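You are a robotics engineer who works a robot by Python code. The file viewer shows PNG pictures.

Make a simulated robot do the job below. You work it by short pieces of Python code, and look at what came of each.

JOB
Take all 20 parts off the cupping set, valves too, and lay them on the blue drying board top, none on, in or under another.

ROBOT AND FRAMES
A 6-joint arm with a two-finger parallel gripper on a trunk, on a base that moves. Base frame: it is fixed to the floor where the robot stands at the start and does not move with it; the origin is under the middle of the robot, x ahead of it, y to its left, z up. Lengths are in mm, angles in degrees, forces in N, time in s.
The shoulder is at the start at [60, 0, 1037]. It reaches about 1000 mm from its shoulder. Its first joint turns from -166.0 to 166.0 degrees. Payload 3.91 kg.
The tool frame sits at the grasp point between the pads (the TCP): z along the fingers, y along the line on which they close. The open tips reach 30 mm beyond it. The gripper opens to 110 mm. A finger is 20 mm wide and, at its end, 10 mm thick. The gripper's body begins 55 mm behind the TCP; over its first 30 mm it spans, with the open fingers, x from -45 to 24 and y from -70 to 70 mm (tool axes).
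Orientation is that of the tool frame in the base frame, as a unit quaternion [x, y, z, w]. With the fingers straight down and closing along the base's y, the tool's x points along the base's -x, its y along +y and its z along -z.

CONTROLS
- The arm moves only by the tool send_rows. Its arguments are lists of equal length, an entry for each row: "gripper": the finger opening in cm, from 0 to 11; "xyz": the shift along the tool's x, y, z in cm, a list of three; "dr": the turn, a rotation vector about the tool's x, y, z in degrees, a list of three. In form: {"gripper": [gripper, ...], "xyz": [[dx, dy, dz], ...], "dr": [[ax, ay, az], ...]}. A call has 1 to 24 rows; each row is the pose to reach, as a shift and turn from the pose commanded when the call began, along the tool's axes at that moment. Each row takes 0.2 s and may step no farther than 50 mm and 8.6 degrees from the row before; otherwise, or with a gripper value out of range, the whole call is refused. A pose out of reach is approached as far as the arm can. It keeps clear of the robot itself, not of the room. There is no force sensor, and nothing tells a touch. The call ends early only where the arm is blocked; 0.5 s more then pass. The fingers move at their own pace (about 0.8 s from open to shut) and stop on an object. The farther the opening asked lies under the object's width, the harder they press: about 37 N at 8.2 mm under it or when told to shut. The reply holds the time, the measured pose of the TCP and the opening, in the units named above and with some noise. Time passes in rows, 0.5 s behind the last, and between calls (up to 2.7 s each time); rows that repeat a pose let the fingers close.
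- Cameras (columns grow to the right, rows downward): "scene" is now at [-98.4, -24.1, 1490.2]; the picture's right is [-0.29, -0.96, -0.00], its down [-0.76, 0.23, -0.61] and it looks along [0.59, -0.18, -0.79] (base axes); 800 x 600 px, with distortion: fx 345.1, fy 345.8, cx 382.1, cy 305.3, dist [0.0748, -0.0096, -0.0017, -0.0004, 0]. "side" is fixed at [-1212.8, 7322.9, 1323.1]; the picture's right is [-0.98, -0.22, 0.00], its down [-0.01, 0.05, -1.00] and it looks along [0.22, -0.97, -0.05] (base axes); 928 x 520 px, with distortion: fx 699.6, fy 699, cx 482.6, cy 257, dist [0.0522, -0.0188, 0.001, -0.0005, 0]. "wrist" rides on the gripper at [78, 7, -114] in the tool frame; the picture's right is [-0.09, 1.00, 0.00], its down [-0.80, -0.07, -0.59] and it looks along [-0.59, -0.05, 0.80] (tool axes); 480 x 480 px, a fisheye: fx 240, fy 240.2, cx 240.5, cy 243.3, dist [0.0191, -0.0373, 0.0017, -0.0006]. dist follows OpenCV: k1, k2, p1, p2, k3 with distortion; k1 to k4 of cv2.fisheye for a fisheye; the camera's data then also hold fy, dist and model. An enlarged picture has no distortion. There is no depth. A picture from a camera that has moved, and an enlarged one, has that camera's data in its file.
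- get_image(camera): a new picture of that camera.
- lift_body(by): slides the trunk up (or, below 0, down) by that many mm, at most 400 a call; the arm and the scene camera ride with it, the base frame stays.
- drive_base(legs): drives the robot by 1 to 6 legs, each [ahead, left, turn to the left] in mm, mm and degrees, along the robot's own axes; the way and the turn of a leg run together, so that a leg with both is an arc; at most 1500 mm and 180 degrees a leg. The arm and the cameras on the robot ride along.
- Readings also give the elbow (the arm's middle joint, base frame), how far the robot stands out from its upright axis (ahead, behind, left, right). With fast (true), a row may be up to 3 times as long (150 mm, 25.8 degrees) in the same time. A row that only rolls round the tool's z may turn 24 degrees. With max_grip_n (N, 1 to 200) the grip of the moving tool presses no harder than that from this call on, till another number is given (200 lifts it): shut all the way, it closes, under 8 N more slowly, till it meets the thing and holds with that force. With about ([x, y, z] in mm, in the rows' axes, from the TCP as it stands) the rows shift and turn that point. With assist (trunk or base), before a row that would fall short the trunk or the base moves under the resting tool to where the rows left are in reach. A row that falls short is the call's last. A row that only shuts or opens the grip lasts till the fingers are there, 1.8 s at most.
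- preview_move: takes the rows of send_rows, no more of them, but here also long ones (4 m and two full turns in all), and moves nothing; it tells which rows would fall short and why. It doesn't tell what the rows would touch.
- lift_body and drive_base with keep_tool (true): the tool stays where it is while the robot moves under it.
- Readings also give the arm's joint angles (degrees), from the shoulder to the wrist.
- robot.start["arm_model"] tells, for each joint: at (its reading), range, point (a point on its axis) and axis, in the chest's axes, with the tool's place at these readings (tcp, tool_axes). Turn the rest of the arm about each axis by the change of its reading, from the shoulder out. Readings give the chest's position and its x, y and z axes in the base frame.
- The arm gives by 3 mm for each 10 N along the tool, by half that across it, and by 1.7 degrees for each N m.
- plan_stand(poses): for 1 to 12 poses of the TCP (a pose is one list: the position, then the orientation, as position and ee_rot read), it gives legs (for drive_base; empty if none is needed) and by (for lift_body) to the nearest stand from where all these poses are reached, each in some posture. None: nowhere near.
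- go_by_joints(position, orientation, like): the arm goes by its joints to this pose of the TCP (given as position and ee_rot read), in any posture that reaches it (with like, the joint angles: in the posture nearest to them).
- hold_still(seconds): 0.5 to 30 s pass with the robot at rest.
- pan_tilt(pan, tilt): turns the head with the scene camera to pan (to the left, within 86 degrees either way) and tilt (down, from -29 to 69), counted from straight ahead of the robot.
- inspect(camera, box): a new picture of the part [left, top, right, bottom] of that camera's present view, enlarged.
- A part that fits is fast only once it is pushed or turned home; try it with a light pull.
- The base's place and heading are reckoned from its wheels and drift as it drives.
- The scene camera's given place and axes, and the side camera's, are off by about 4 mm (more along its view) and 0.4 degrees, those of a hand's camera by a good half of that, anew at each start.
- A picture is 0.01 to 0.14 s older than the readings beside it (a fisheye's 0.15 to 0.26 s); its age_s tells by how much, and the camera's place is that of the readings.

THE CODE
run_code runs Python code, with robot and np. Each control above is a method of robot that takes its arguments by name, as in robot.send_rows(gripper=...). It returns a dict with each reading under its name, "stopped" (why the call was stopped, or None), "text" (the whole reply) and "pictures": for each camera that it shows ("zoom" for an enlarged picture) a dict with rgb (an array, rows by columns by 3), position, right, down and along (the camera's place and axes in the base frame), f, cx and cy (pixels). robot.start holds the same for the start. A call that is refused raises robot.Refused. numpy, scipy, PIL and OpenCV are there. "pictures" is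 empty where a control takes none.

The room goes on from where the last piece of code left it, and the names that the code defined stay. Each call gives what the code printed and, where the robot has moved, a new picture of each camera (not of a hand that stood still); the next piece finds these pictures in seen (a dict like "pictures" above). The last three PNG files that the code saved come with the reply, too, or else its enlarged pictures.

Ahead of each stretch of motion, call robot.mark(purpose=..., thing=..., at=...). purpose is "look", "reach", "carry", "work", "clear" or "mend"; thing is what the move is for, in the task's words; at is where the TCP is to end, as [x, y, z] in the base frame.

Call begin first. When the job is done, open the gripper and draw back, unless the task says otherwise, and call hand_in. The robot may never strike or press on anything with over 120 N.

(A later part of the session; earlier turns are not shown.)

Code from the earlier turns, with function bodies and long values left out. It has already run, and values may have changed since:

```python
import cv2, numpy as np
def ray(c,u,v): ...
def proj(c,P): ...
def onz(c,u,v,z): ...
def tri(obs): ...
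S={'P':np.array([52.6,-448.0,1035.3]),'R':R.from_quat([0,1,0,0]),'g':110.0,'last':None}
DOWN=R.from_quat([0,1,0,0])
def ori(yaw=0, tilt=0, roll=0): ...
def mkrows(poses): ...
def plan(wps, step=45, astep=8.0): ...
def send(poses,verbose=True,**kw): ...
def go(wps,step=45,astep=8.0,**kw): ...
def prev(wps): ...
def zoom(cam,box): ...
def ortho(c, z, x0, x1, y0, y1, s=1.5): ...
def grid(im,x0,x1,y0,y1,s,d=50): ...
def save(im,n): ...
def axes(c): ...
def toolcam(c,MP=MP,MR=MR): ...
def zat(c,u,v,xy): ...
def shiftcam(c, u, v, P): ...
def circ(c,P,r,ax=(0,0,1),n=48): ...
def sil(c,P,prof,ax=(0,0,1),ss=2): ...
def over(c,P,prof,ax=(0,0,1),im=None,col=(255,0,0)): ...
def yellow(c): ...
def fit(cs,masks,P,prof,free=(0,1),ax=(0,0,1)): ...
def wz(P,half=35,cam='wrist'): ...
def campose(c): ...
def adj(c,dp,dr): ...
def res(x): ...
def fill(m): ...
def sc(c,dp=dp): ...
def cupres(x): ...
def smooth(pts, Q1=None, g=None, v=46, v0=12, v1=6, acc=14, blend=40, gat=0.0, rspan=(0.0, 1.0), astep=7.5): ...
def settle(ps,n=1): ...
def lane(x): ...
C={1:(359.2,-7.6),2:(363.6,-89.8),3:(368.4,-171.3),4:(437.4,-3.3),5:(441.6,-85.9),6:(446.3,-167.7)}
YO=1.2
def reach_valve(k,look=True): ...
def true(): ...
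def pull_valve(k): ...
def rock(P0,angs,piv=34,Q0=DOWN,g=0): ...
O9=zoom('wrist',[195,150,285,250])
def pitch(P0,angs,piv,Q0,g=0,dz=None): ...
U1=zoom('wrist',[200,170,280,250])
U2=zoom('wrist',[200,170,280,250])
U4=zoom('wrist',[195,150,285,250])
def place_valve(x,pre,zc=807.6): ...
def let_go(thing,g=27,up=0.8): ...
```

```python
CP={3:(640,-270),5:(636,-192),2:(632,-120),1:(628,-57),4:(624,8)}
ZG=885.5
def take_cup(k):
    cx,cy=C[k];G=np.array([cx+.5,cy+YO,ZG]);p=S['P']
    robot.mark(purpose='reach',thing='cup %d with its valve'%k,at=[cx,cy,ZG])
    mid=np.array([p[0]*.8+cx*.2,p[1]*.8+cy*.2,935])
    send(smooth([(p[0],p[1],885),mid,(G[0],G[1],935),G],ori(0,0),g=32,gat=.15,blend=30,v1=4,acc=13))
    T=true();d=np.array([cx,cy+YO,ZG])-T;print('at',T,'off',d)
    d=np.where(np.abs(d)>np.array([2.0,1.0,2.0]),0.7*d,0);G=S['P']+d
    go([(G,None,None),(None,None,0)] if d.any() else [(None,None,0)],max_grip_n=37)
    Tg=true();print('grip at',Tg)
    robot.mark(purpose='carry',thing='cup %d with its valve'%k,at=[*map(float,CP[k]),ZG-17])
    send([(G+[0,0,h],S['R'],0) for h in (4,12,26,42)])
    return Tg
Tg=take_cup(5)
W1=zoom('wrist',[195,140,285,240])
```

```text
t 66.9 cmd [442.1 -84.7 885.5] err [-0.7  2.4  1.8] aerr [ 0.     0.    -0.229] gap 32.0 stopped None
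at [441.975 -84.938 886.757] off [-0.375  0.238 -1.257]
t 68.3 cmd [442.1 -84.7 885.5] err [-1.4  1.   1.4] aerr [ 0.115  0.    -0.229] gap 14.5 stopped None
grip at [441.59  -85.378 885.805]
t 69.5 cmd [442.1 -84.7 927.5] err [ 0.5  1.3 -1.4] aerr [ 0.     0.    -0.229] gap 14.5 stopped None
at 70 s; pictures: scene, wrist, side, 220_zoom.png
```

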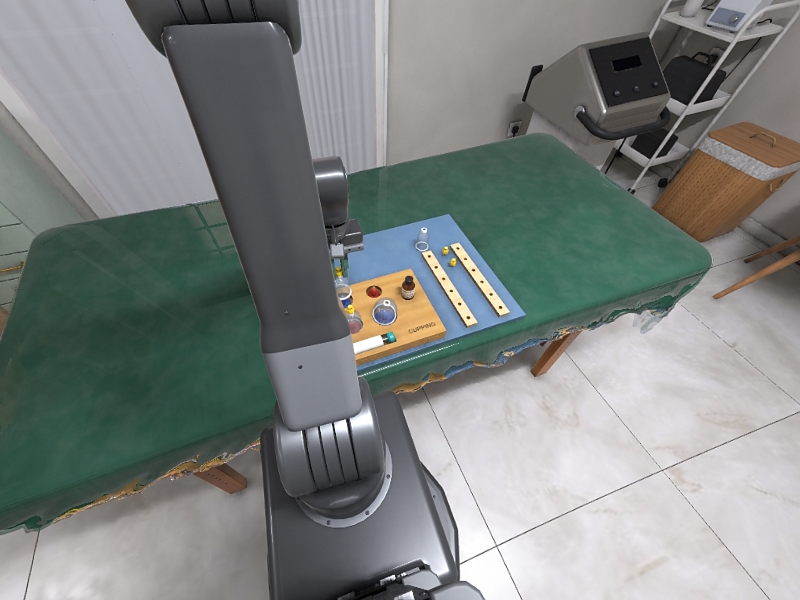

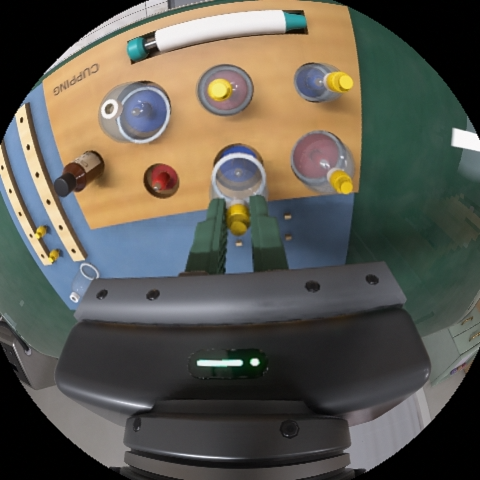

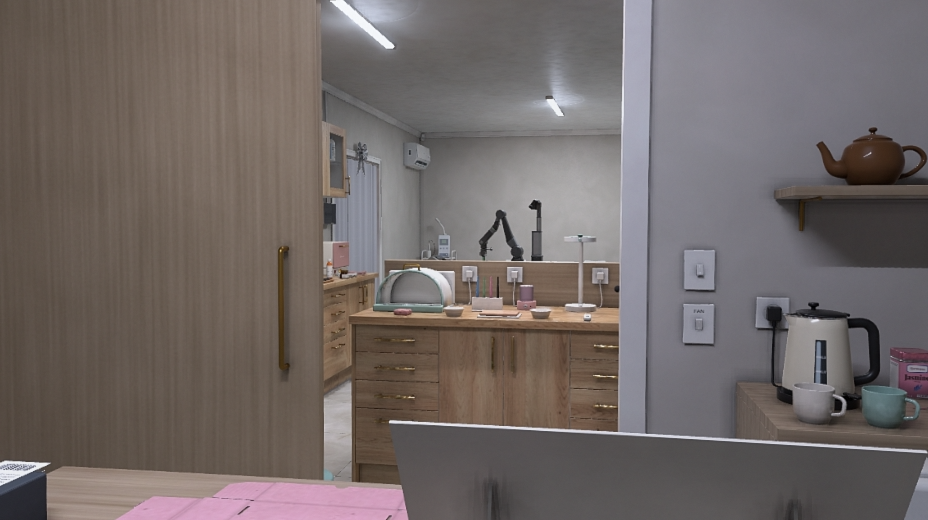

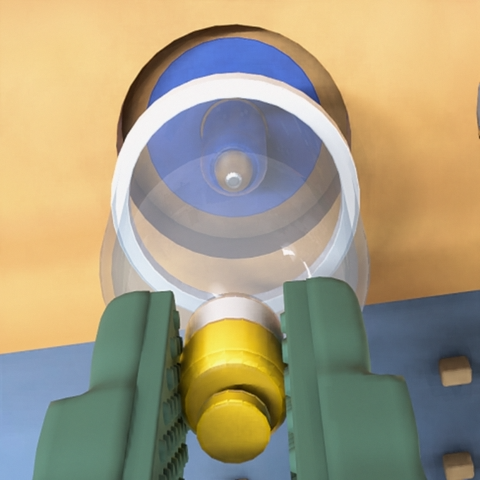

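```python
def set_cup(k,pre,zc=868.):
    x,y=CP[k]
    send(smooth(pre+[(x,y,915),(x,y,zc)],v=42,v0=14,v1=3,acc=10,blend=30));print('down',true())
def lever(k,angs=(-4,-9,-15)):
    x,y=CP[k];P0=np.array([x,y,860.5])
    robot.mark(purpose='work',thing='lever the valve out of cup %d'%k,at=[float(x),float(y),866.])
    send([(np.array([x,y,z]),DOWN,0) for z in (867,865,862.5,860.5)],max_grip_n=3);print('pressed',true())
    send([(P0,DOWN,0),(P0,DOWN,0)]+pitch(P0,angs,16.5,DOWN),max_grip_n=37);print('levered',true())
p=S['P']
set_cup(5,[(p[0]+5,p[1]-2,938),(540,-140,935)])
W2=zoom('wrist',[190,120,290,250])
lever(5)
W3=zoom('wrist',[190,120,290,250]);W4=wz((*CP[5],825),16,'scene')
```

```text
t 71.9 cmd [ 636. -192.  868.] err [ 2.  -0.2  0.8] aerr [ 0.     0.    -0.229] gap 14.5 stopped None
down [ 638.061 -193.139  868.371]
t 72.9 cmd [ 636.  -192.   860.5] err [-0.2 -1.4  6. ] aerr [ 0.    -0.115 -0.229] gap 15.6 stopped None
pressed [ 636.644 -193.471  864.256]
t 74.3 cmd [ 631.729 -192.     859.938] err [-0.429 -0.3    5.462] aerr [-0.114 -0.061 -0.015] gap 14.8 stopped None
levered [ 631.546 -193.355  865.264]
at 74 s; pictures: scene, wrist, side, 224_zoom.png, 229_zoom.png, 231_zoom.png
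```

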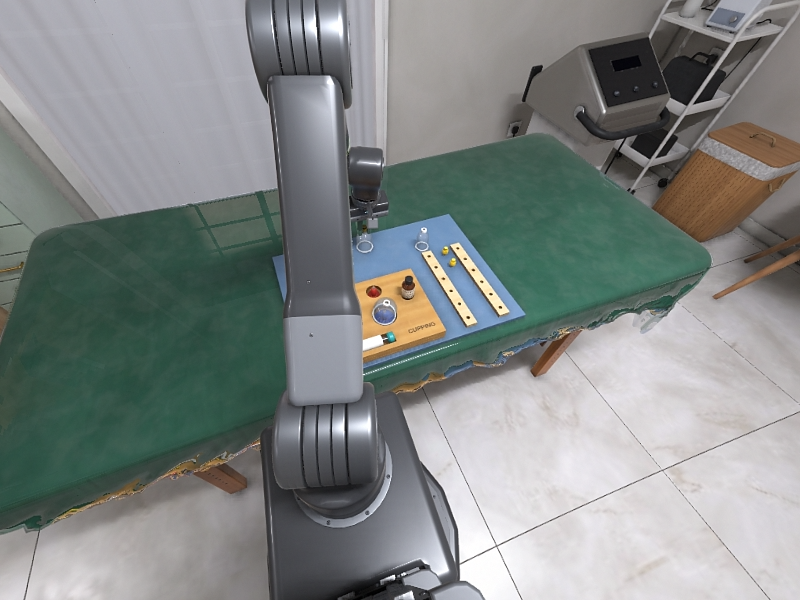

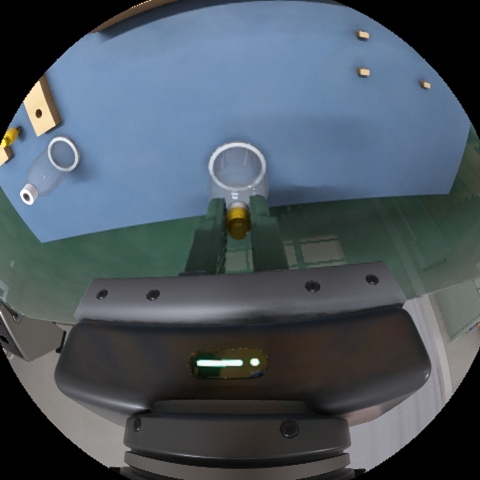

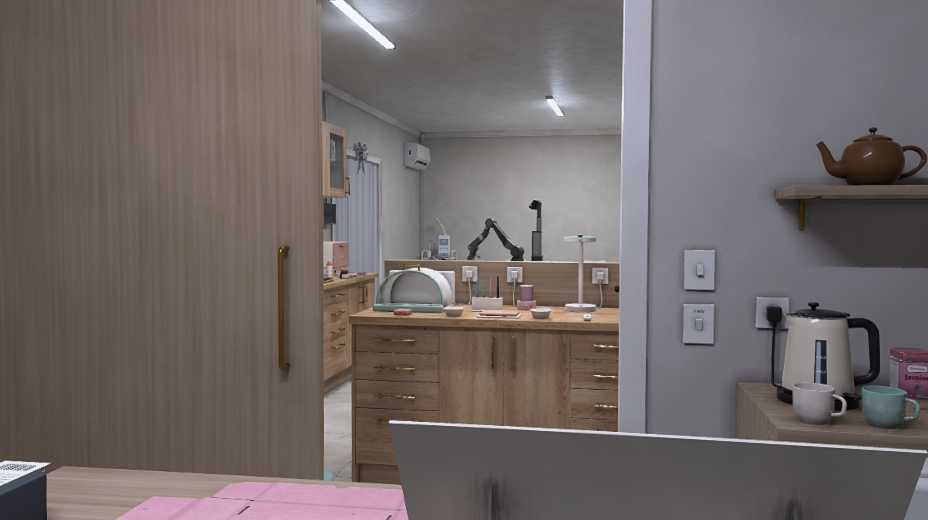

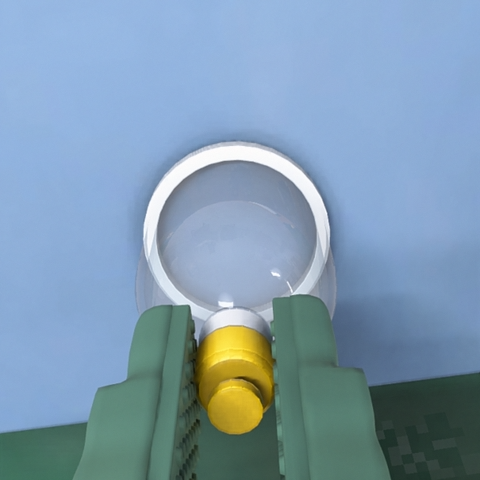

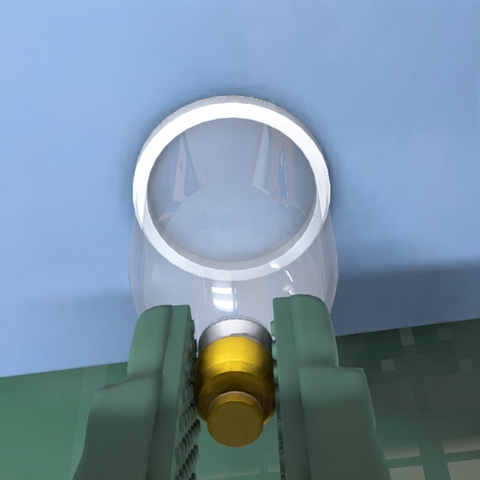

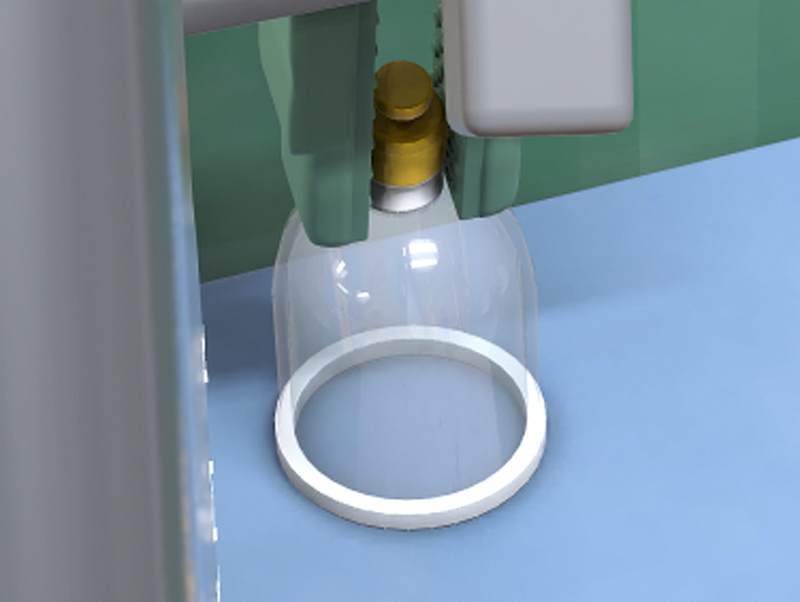

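```python
def lift_out(k,a0=-15):
    x,y=CP[k]
    robot.mark(purpose='work',thing='lift the loosened valve out',at=[float(x),float(y),880.])
    send(pitch(np.array([x,y,860.5]),[a0,a0,a0*.8,a0*.4,0,0],16.5,DOWN,dz=[0,2.5,5.5,8.5,12,20]),max_grip_n=4);print('out',true())
lift_out(5)
W5=zoom('wrist',[190,120,290,250]);W6=wz((*CP[5],825),16,'scene')
```

```text
t 75.9 cmd [ 636.  -192.   880.5] err [-0.7 -0.4  1.2] aerr [-0.115  0.115  0.   ] gap 15.3 stopped None
out [ 635.43  -193.335  879.743]
at 76 s; pictures: scene, wrist, side, 235_zoom.png, 237_zoom.png
```

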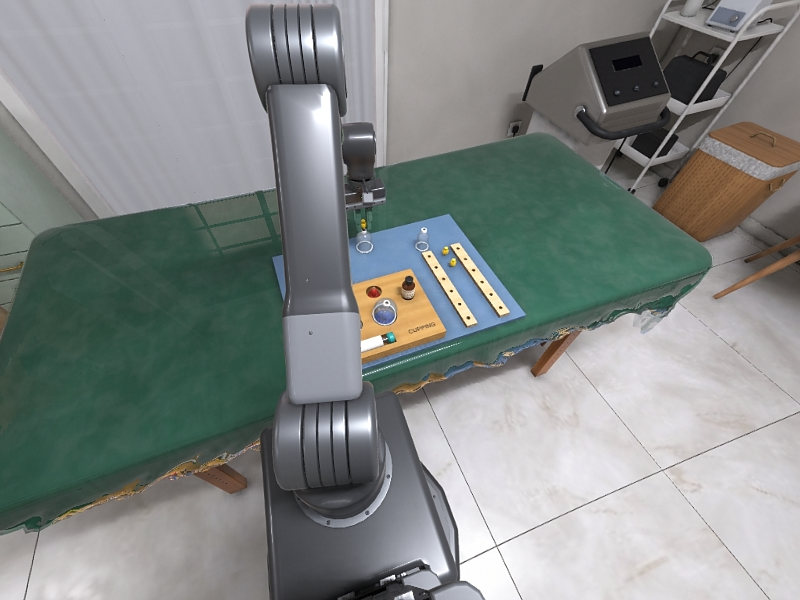

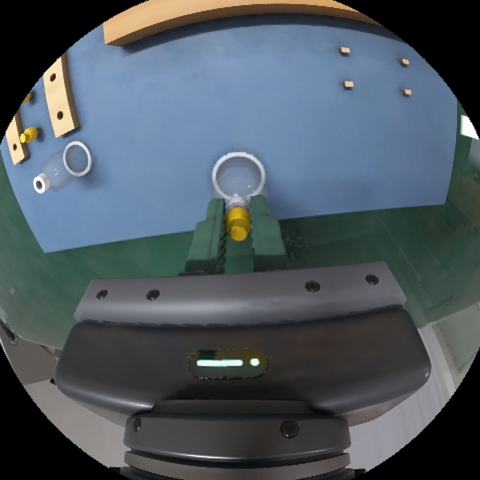

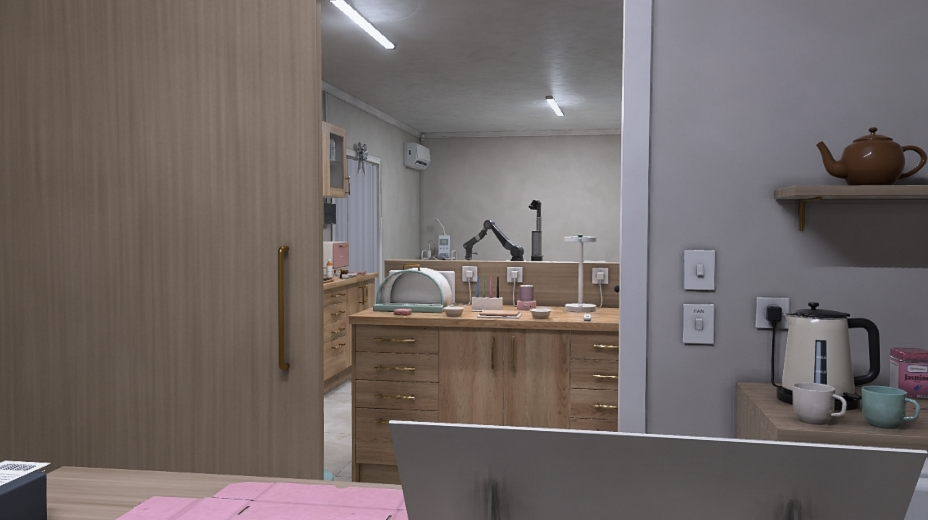

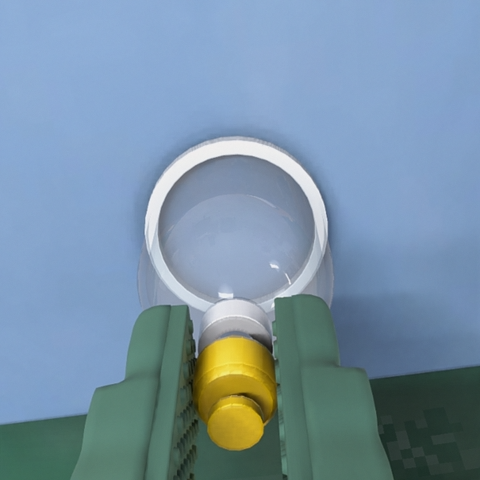

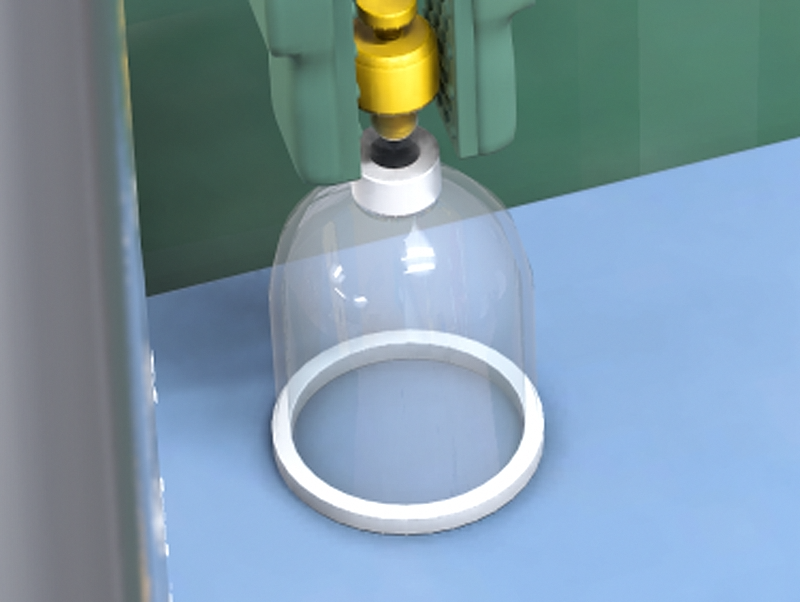

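```python
T=place_valve(450,[(632,-196,898),(500,-350,890)],zc=807.3)
let_go('valve',up=0.5)
W7=wz((450,lane(450),795),8,'scene')
```

```text
t 78.3 cmd [ 450.   -408.68  807.3 ] err [-1.8   0.28  2.1 ] aerr [0. 0. 0.] gap 15.3 stopped None
down at [ 449.842 -407.508  808.709]
t 79.2 cmd [ 450.   -408.68  807.8 ] err [-0.7   0.38  2.5 ] aerr [0. 0. 0.] gap 27.1 stopped None
at 79 s; pictures: scene, wrist, side, 243_zoom.png
```

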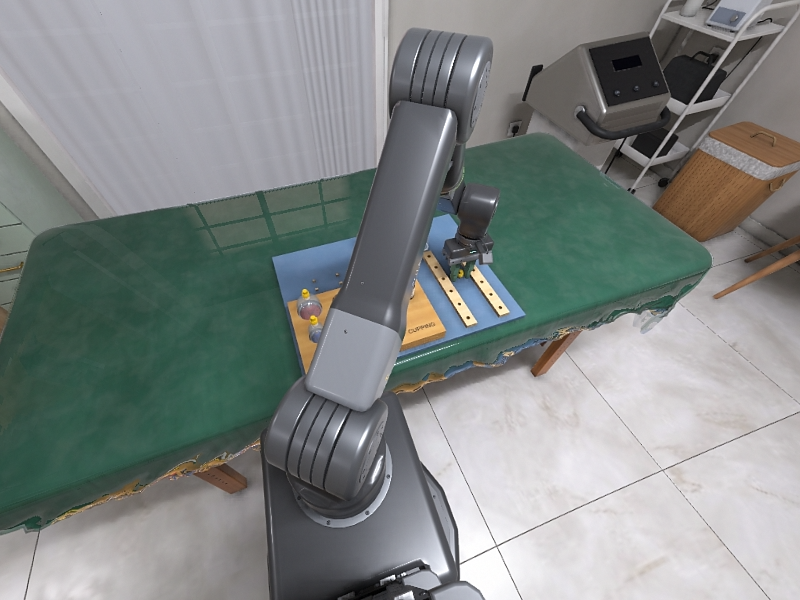

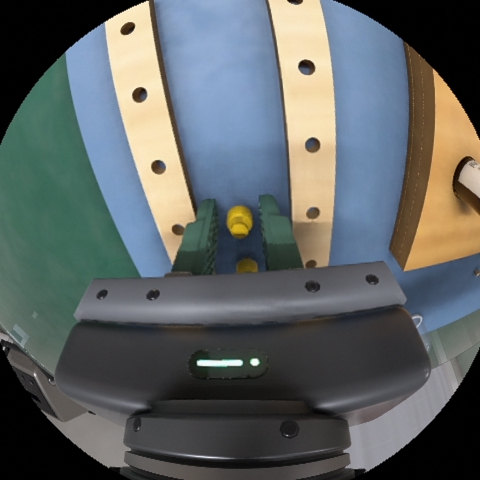

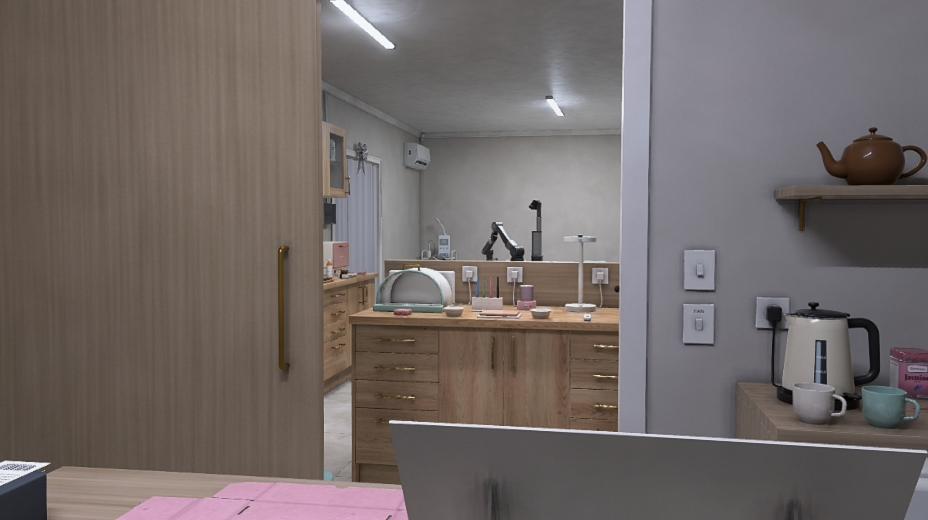

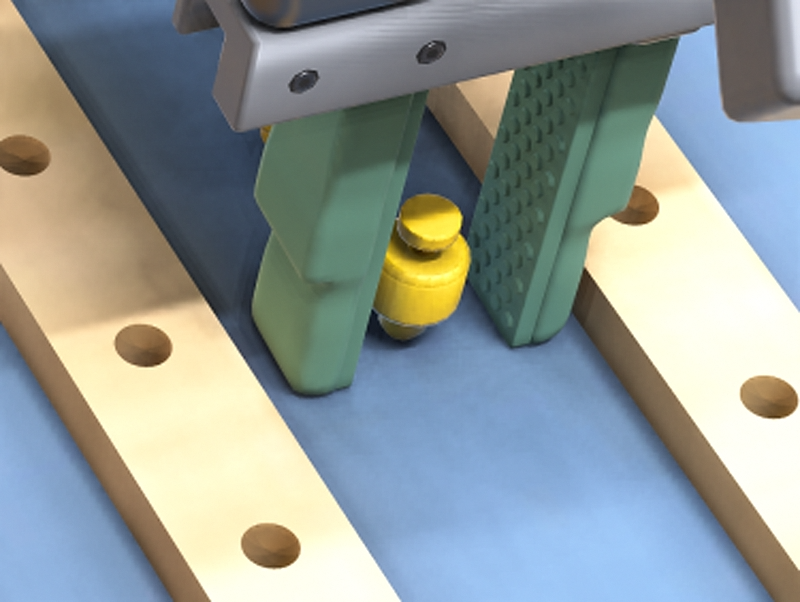

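```python
def ringmask(c):
    h=cv2.cvtColor(np.ascontiguousarray(c['rgb']),cv2.COLOR_RGB2HSV);return h
Tg=take_cup(2)
X1=zoom('wrist',[190,120,290,250])
assert 14.0<S['last']['finger_gap']<15.2
```

```text
t 82.2 cmd [364.1 -88.6 885.5] err [-0.3  0.5 -0.3] aerr [0.115 0.229 0.   ] gap 32.2 stopped None
at [364.561 -88.864 885.165] off [-0.961  0.264  0.335]
t 83.2 cmd [364.1 -88.6 885.5] err [-0.3 -0.5  1.3] aerr [0.115 0.229 0.   ] gap 14.3 stopped None
grip at [364.219 -89.291 887.353]
t 84.6 cmd [364.1 -88.6 927.5] err [-0.8  0.6  3. ] aerr [0.115 0.229 0.   ] gap 14.3 stopped None
at 85 s; pictures: scene, wrist, side, 250_zoom.png
```

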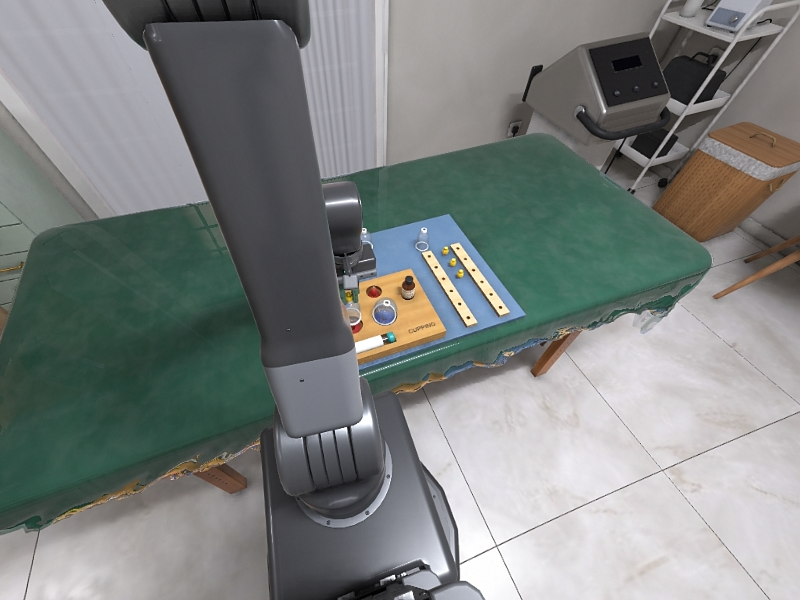

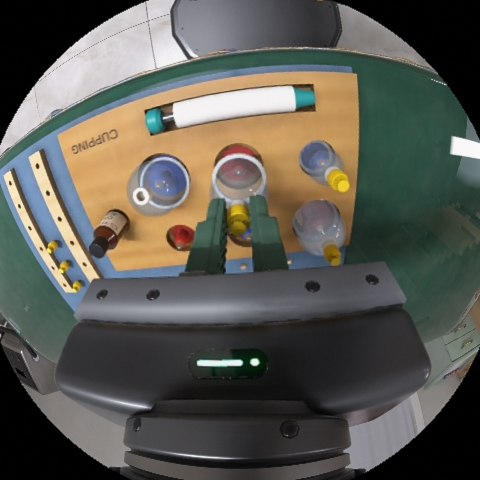

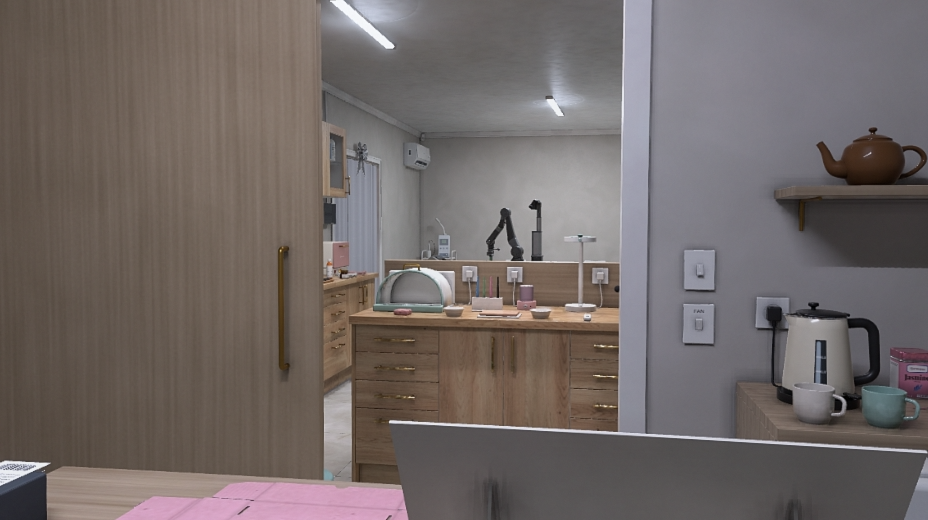

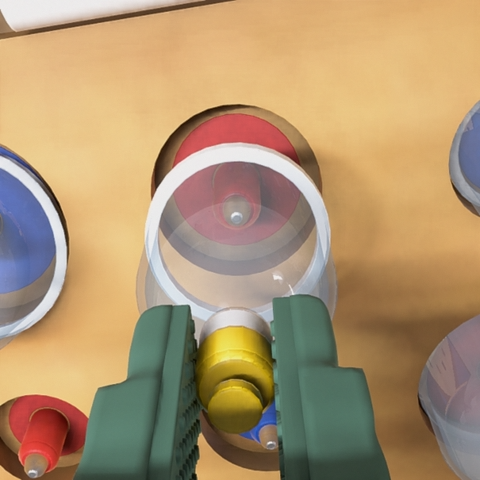

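```python
p=S['P']
set_cup(2,[(p[0]+5,p[1]-1,940),(540,-110,938)])
X2=zoom('wrist',[190,120,290,250])
lever(2)
X3=zoom('wrist',[190,120,290,250])
```

```text
t 87.0 cmd [ 632. -120.  868.] err [-0.1 -0.6  2.5] aerr [ 0.    -0.115  0.   ] gap 14.3 stopped None
down [ 631.742 -121.872  869.288]
t 88.0 cmd [ 632.  -120.   860.5] err [-0.5  0.3  4.4] aerr [ 0.    -0.229  0.   ] gap 15.6 stopped None
pressed [ 632.426 -121.348  863.607]
t 89.4 cmd [ 627.729 -120.     859.938] err [-0.529  0.5    5.862] aerr [-0.356  0.182  0.069] gap 14.5 stopped None
levered [ 626.24  -120.047  863.846]
at 89 s; pictures: scene, wrist, side, 254_zoom.png, 259_zoom.png
```

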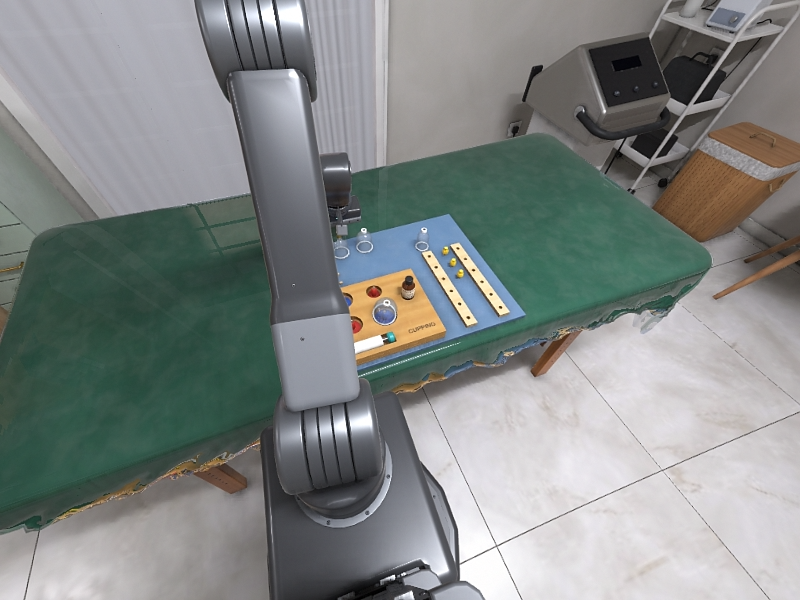

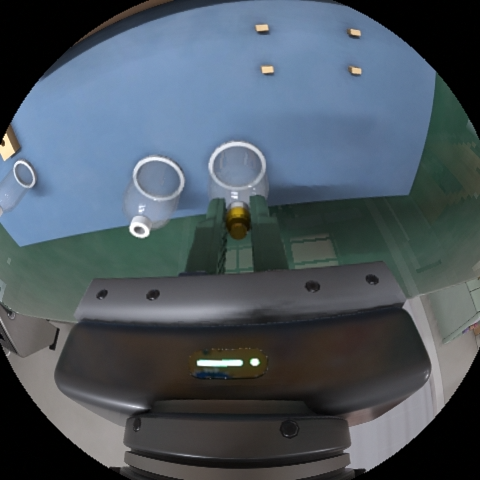

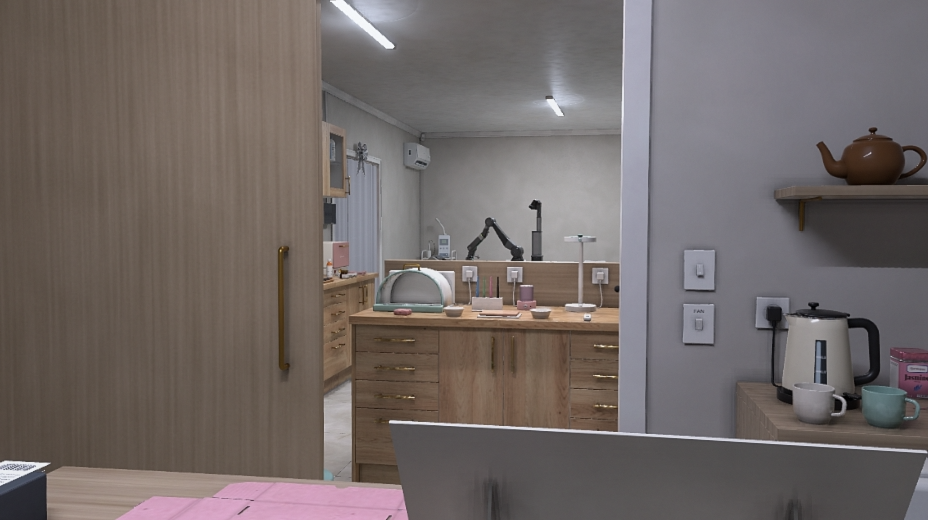

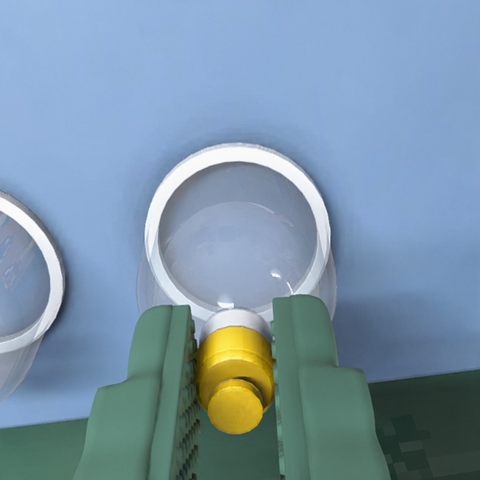

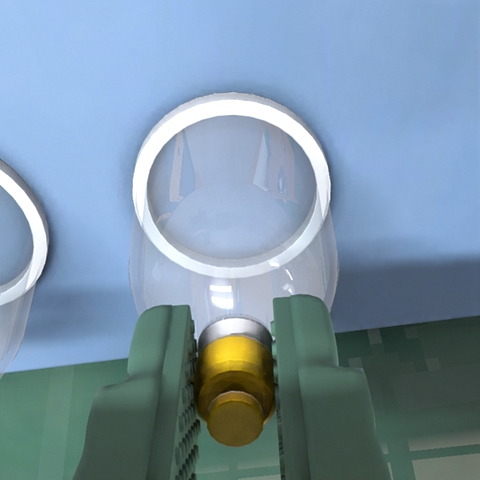

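```python
lift_out(2)
X5=zoom('wrist',[190,120,290,250])
```

```text
t 91.1 cmd [ 632.  -120.   880.5] err [ 1.  -1.1 -0.3] aerr [-0.229  0.115  0.   ] gap 15.4 stopped None
out [ 633.216 -121.227  879.878]
at 91 s; pictures: scene, wrist, side, 263_zoom.png
```

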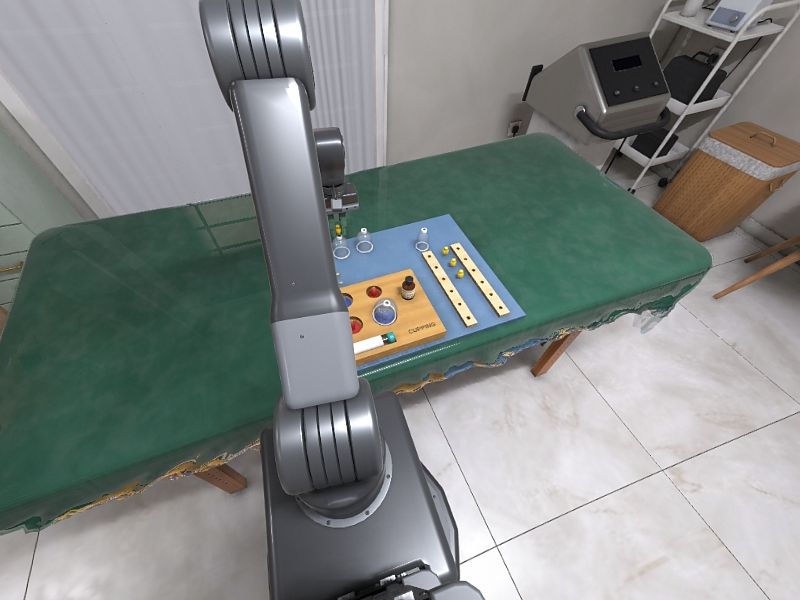

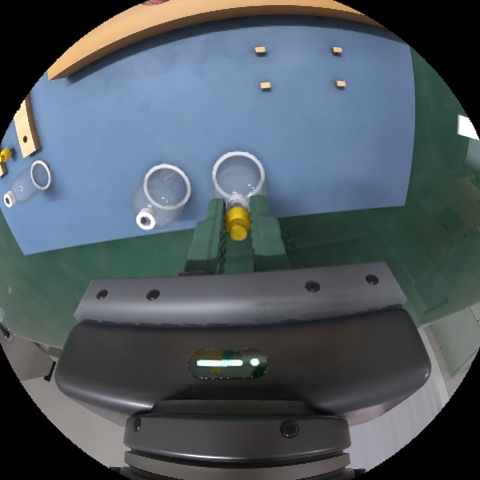

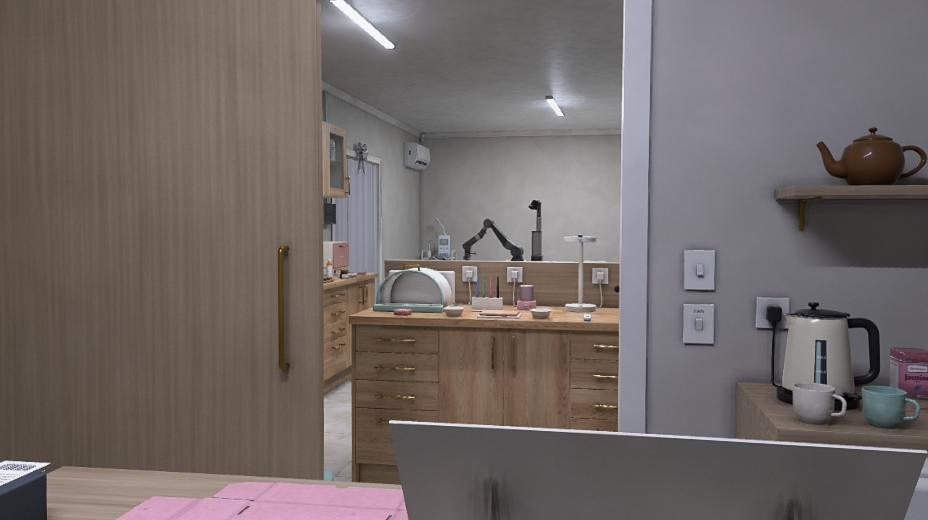

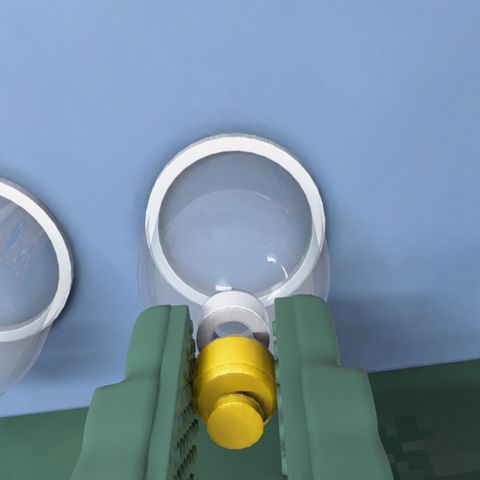

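```python
T=place_valve(405,[(628,-124,900),(470,-350,900)],zc=807.3)
let_go('valve',up=0.5)
X7=wz((405,lane(405),795),8,'scene')
Tg=take_cup(4)
Y1=zoom('wrist',[190,120,290,250])
```

```text
t 93.9 cmd [ 405.   -411.02  807.3 ] err [ 3.   -2.08  2.1 ] aerr [0.115 0.115 0.115] gap 15.4 stopped None
down at [ 407.715 -414.295  809.002]
t 94.8 cmd [ 405.   -411.02  807.8 ] err [ 2.7  -1.98  1.6 ] aerr [0.115 0.    0.115] gap 27.4 stopped None
t 98.2 cmd [437.9  -2.1 885.5] err [ 0.3 -0.8 -0.6] aerr [0.115 0.115 0.115] gap 32.2 stopped None
at [437.96   -3.695 884.631] off [-0.56   1.595  0.869]
t 99.1 cmd [437.9    -0.984 885.5  ] err [ 1.1   -1.016  0.5  ] aerr [0.115 0.229 0.115] gap 14.7 stopped None
grip at [439.403  -3.319 884.192]
t 100.5 cmd [437.9    -0.984 927.5  ] err [-0.2   -2.416 -0.3  ] aerr [0.115 0.229 0.115] gap 14.7 stopped None
at 100 s; pictures: scene, wrist, side, 269_zoom.png, 275_zoom.png
```

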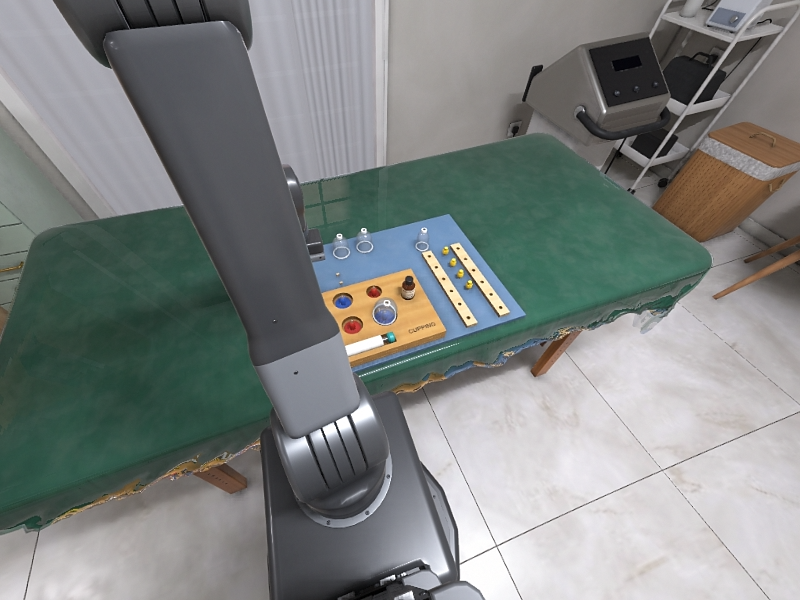

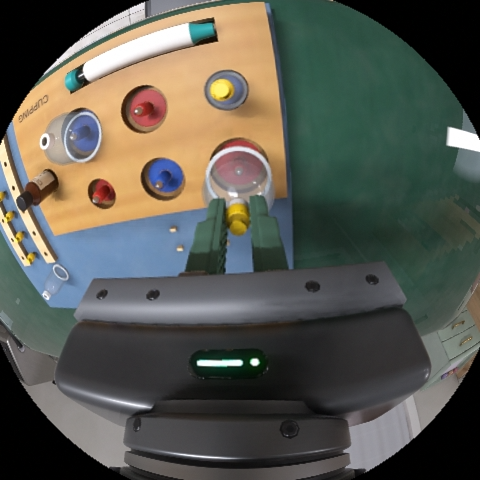

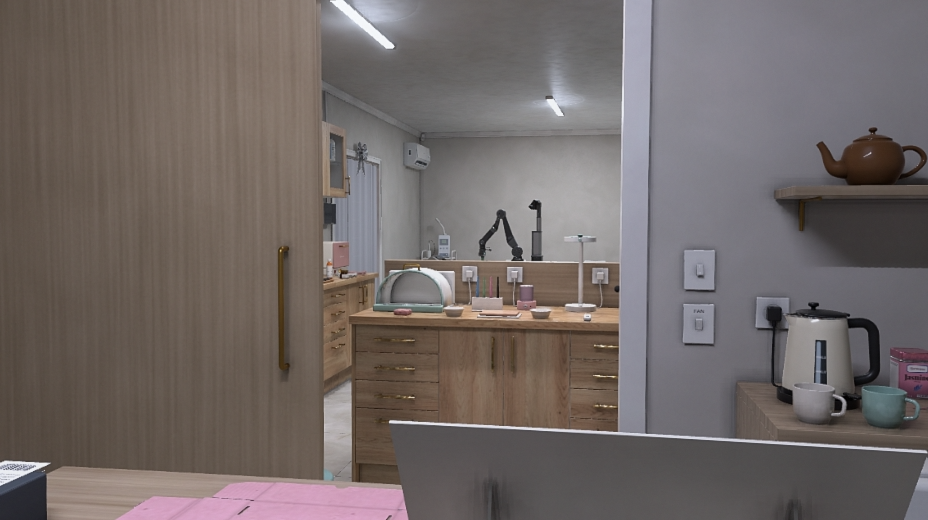

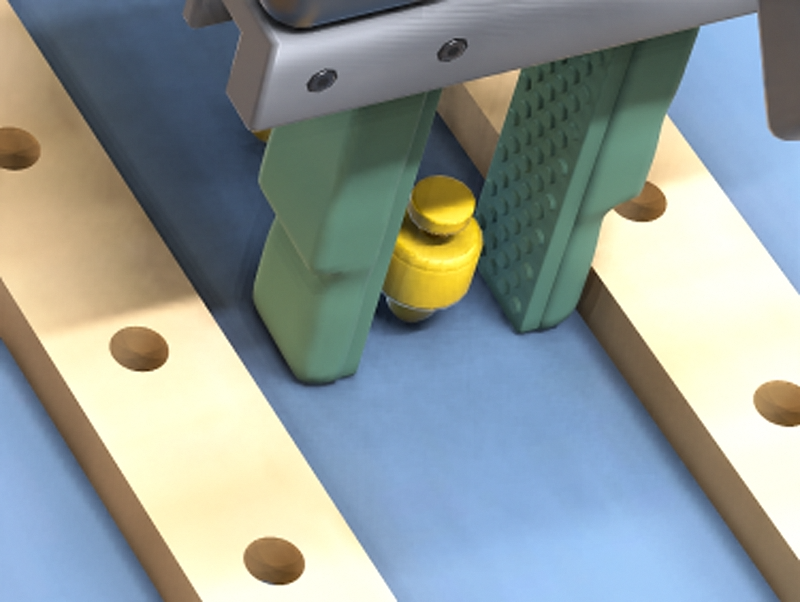

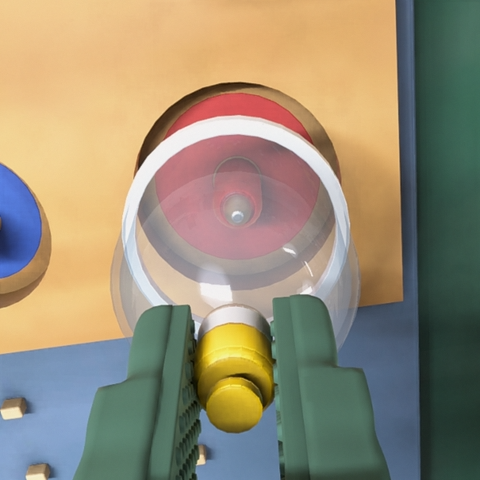

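```python
print('left edge',onz(Y1,419,470,778),onz(Y1,412,10,778))
p=S['P']
set_cup(4,[(p[0]+5,p[1],938),(560,5,935)],zc=867.5)
Y2=zoom('wrist',[190,120,290,250])
lever(4)
Y3=zoom('wrist',[190,120,290,250])
```

```text
left edge [566.192  58.92  778.   ] [397.642  49.672 778.   ]
t 102.5 cmd [624.    8.  867.5] err [-1.5  0.  -0.3] aerr [0.115 0.229 0.115] gap 14.7 stopped None
down [623.275   8.004 867.366]
t 103.5 cmd [624.    8.  860.5] err [ 0.3 -0.4  4.7] aerr [-0.115  0.229  0.115] gap 15.6 stopped None
pressed [623.747   7.265 865.266]
t 104.9 cmd [619.729   8.    859.938] err [-0.929  0.5    6.662] aerr [-0.242  0.182  0.084] gap 14.7 stopped None
levered [619.484   8.98  866.385]
at 105 s; pictures: scene, wrist, side, 279_zoom.png, 284_zoom.png
```

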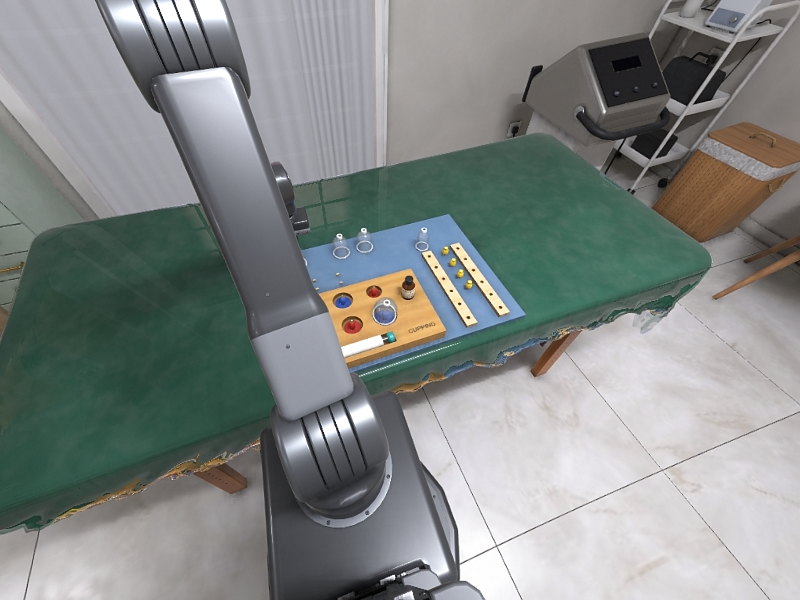

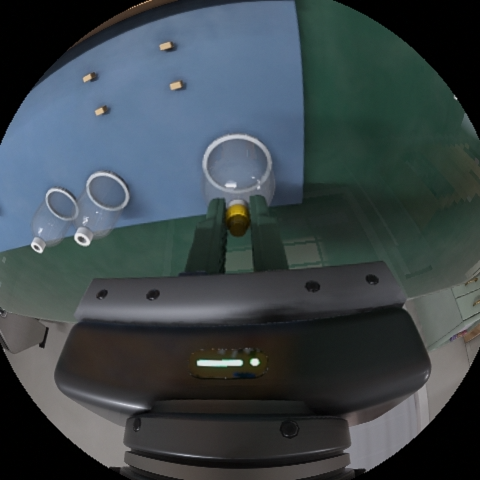

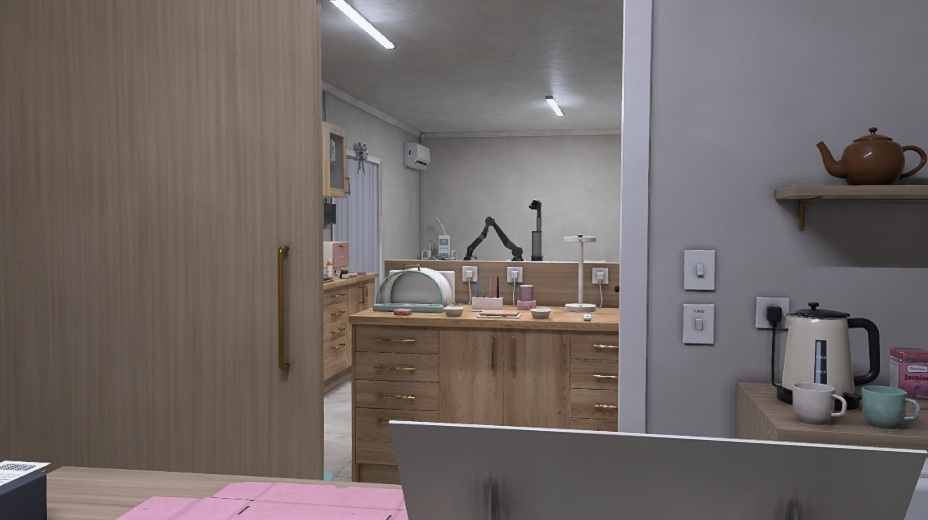

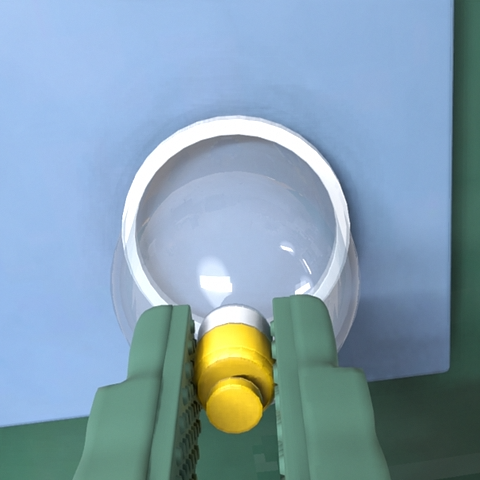

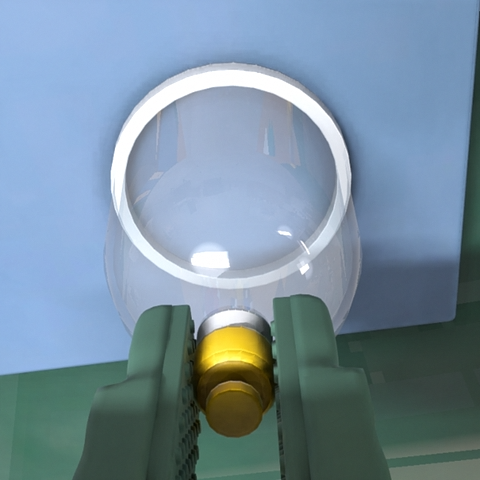

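```python
lift_out(4)
Y5=zoom('wrist',[190,120,290,250])
```

```text
t 106.5 cmd [624.    8.  880.5] err [-1.2  0.8  0.5] aerr [ 0.115 -0.115  0.115] gap 15.3 stopped None
out [622.385   7.896 879.414]
at 106 s; pictures: scene, wrist, side, 288_zoom.png
```

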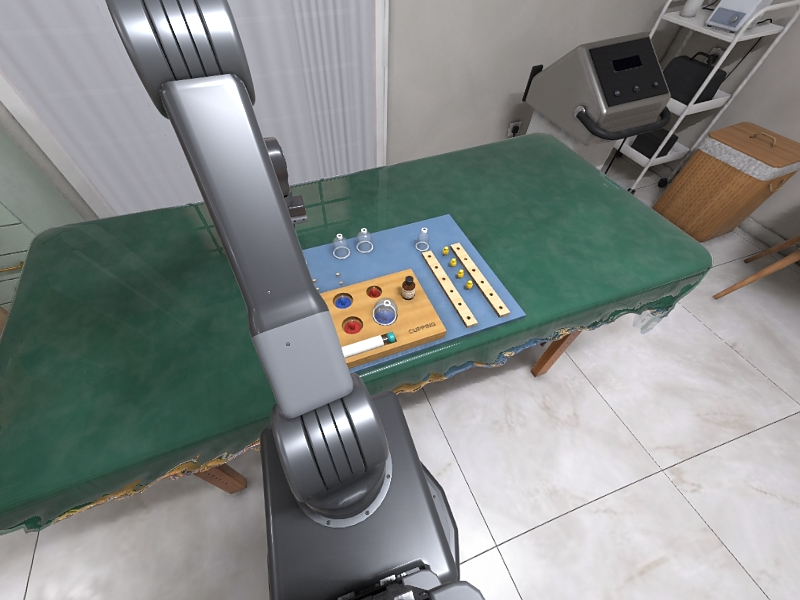

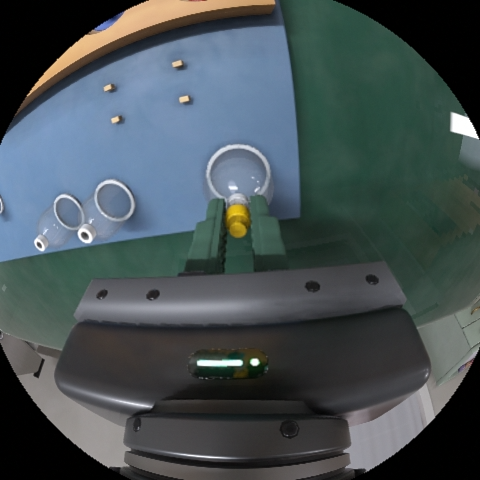

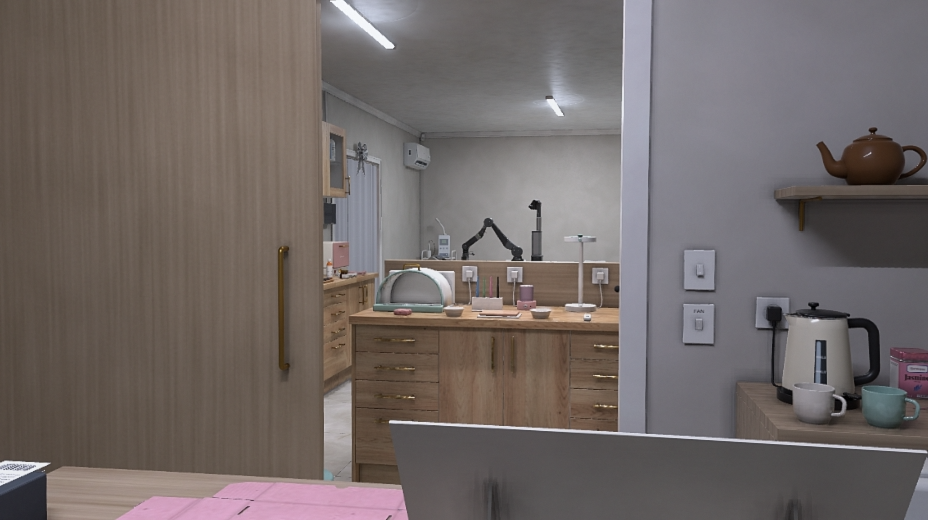

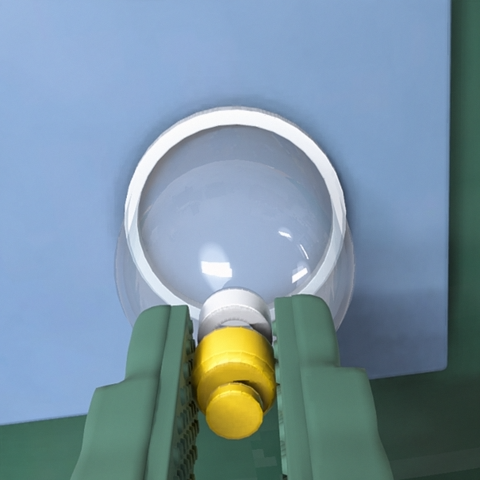

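```python
def place_valve(x,pre,zc=807.6):
    y=lane(x)
    robot.mark(purpose='carry',thing='valve',at=[x,y,808.])
    send(smooth(pre+[(x,y,868),(x,y,zc)],ori(0),v1=2,acc=9,v0=12,blend=30))
    T=true();print('down at',T)
    return T
T=place_valve(360,[(620,4,905),(465,-345,912)])
let_go('valve',up=0.4)
Y7=wz((360,lane(360),795),8,'scene')
Tg=take_cup(1)
Z1=zoom('wrist',[190,120,290,250])
```

```text
t 110.2 cmd [ 360.   -413.36  807.6 ] err [ 0.2  -1.34  2.  ] aerr [ 0.115 -0.115  0.115] gap 15.3 stopped None
down at [ 361.27  -415.748  808.288]
t 111.1 cmd [ 360.   -413.36  808.  ] err [ 0.2  -0.34 -0.1 ] aerr [0.115 0.    0.115] gap 27.1 stopped None
t 114.5 cmd [359.7  -6.4 885.5] err [-2.8  0.4  1.5] aerr [0.115 0.    0.   ] gap 32.1 stopped None
at [358.33   -5.868 886.616] off [ 0.87  -0.532 -1.116]
t 115.7 cmd [359.7  -6.4 885.5] err [-0.5  1.2  1.4] aerr [0.115 0.    0.   ] gap 14.7 stopped None
grip at [358.815  -5.84  886.416]
t 117.1 cmd [359.7  -6.4 927.5] err [ 0.2 -0.4  1.5] aerr [0.115 0.    0.   ] gap 14.7 stopped None
at 117 s; pictures: scene, wrist, side, 294_zoom.png, 300_zoom.png
```

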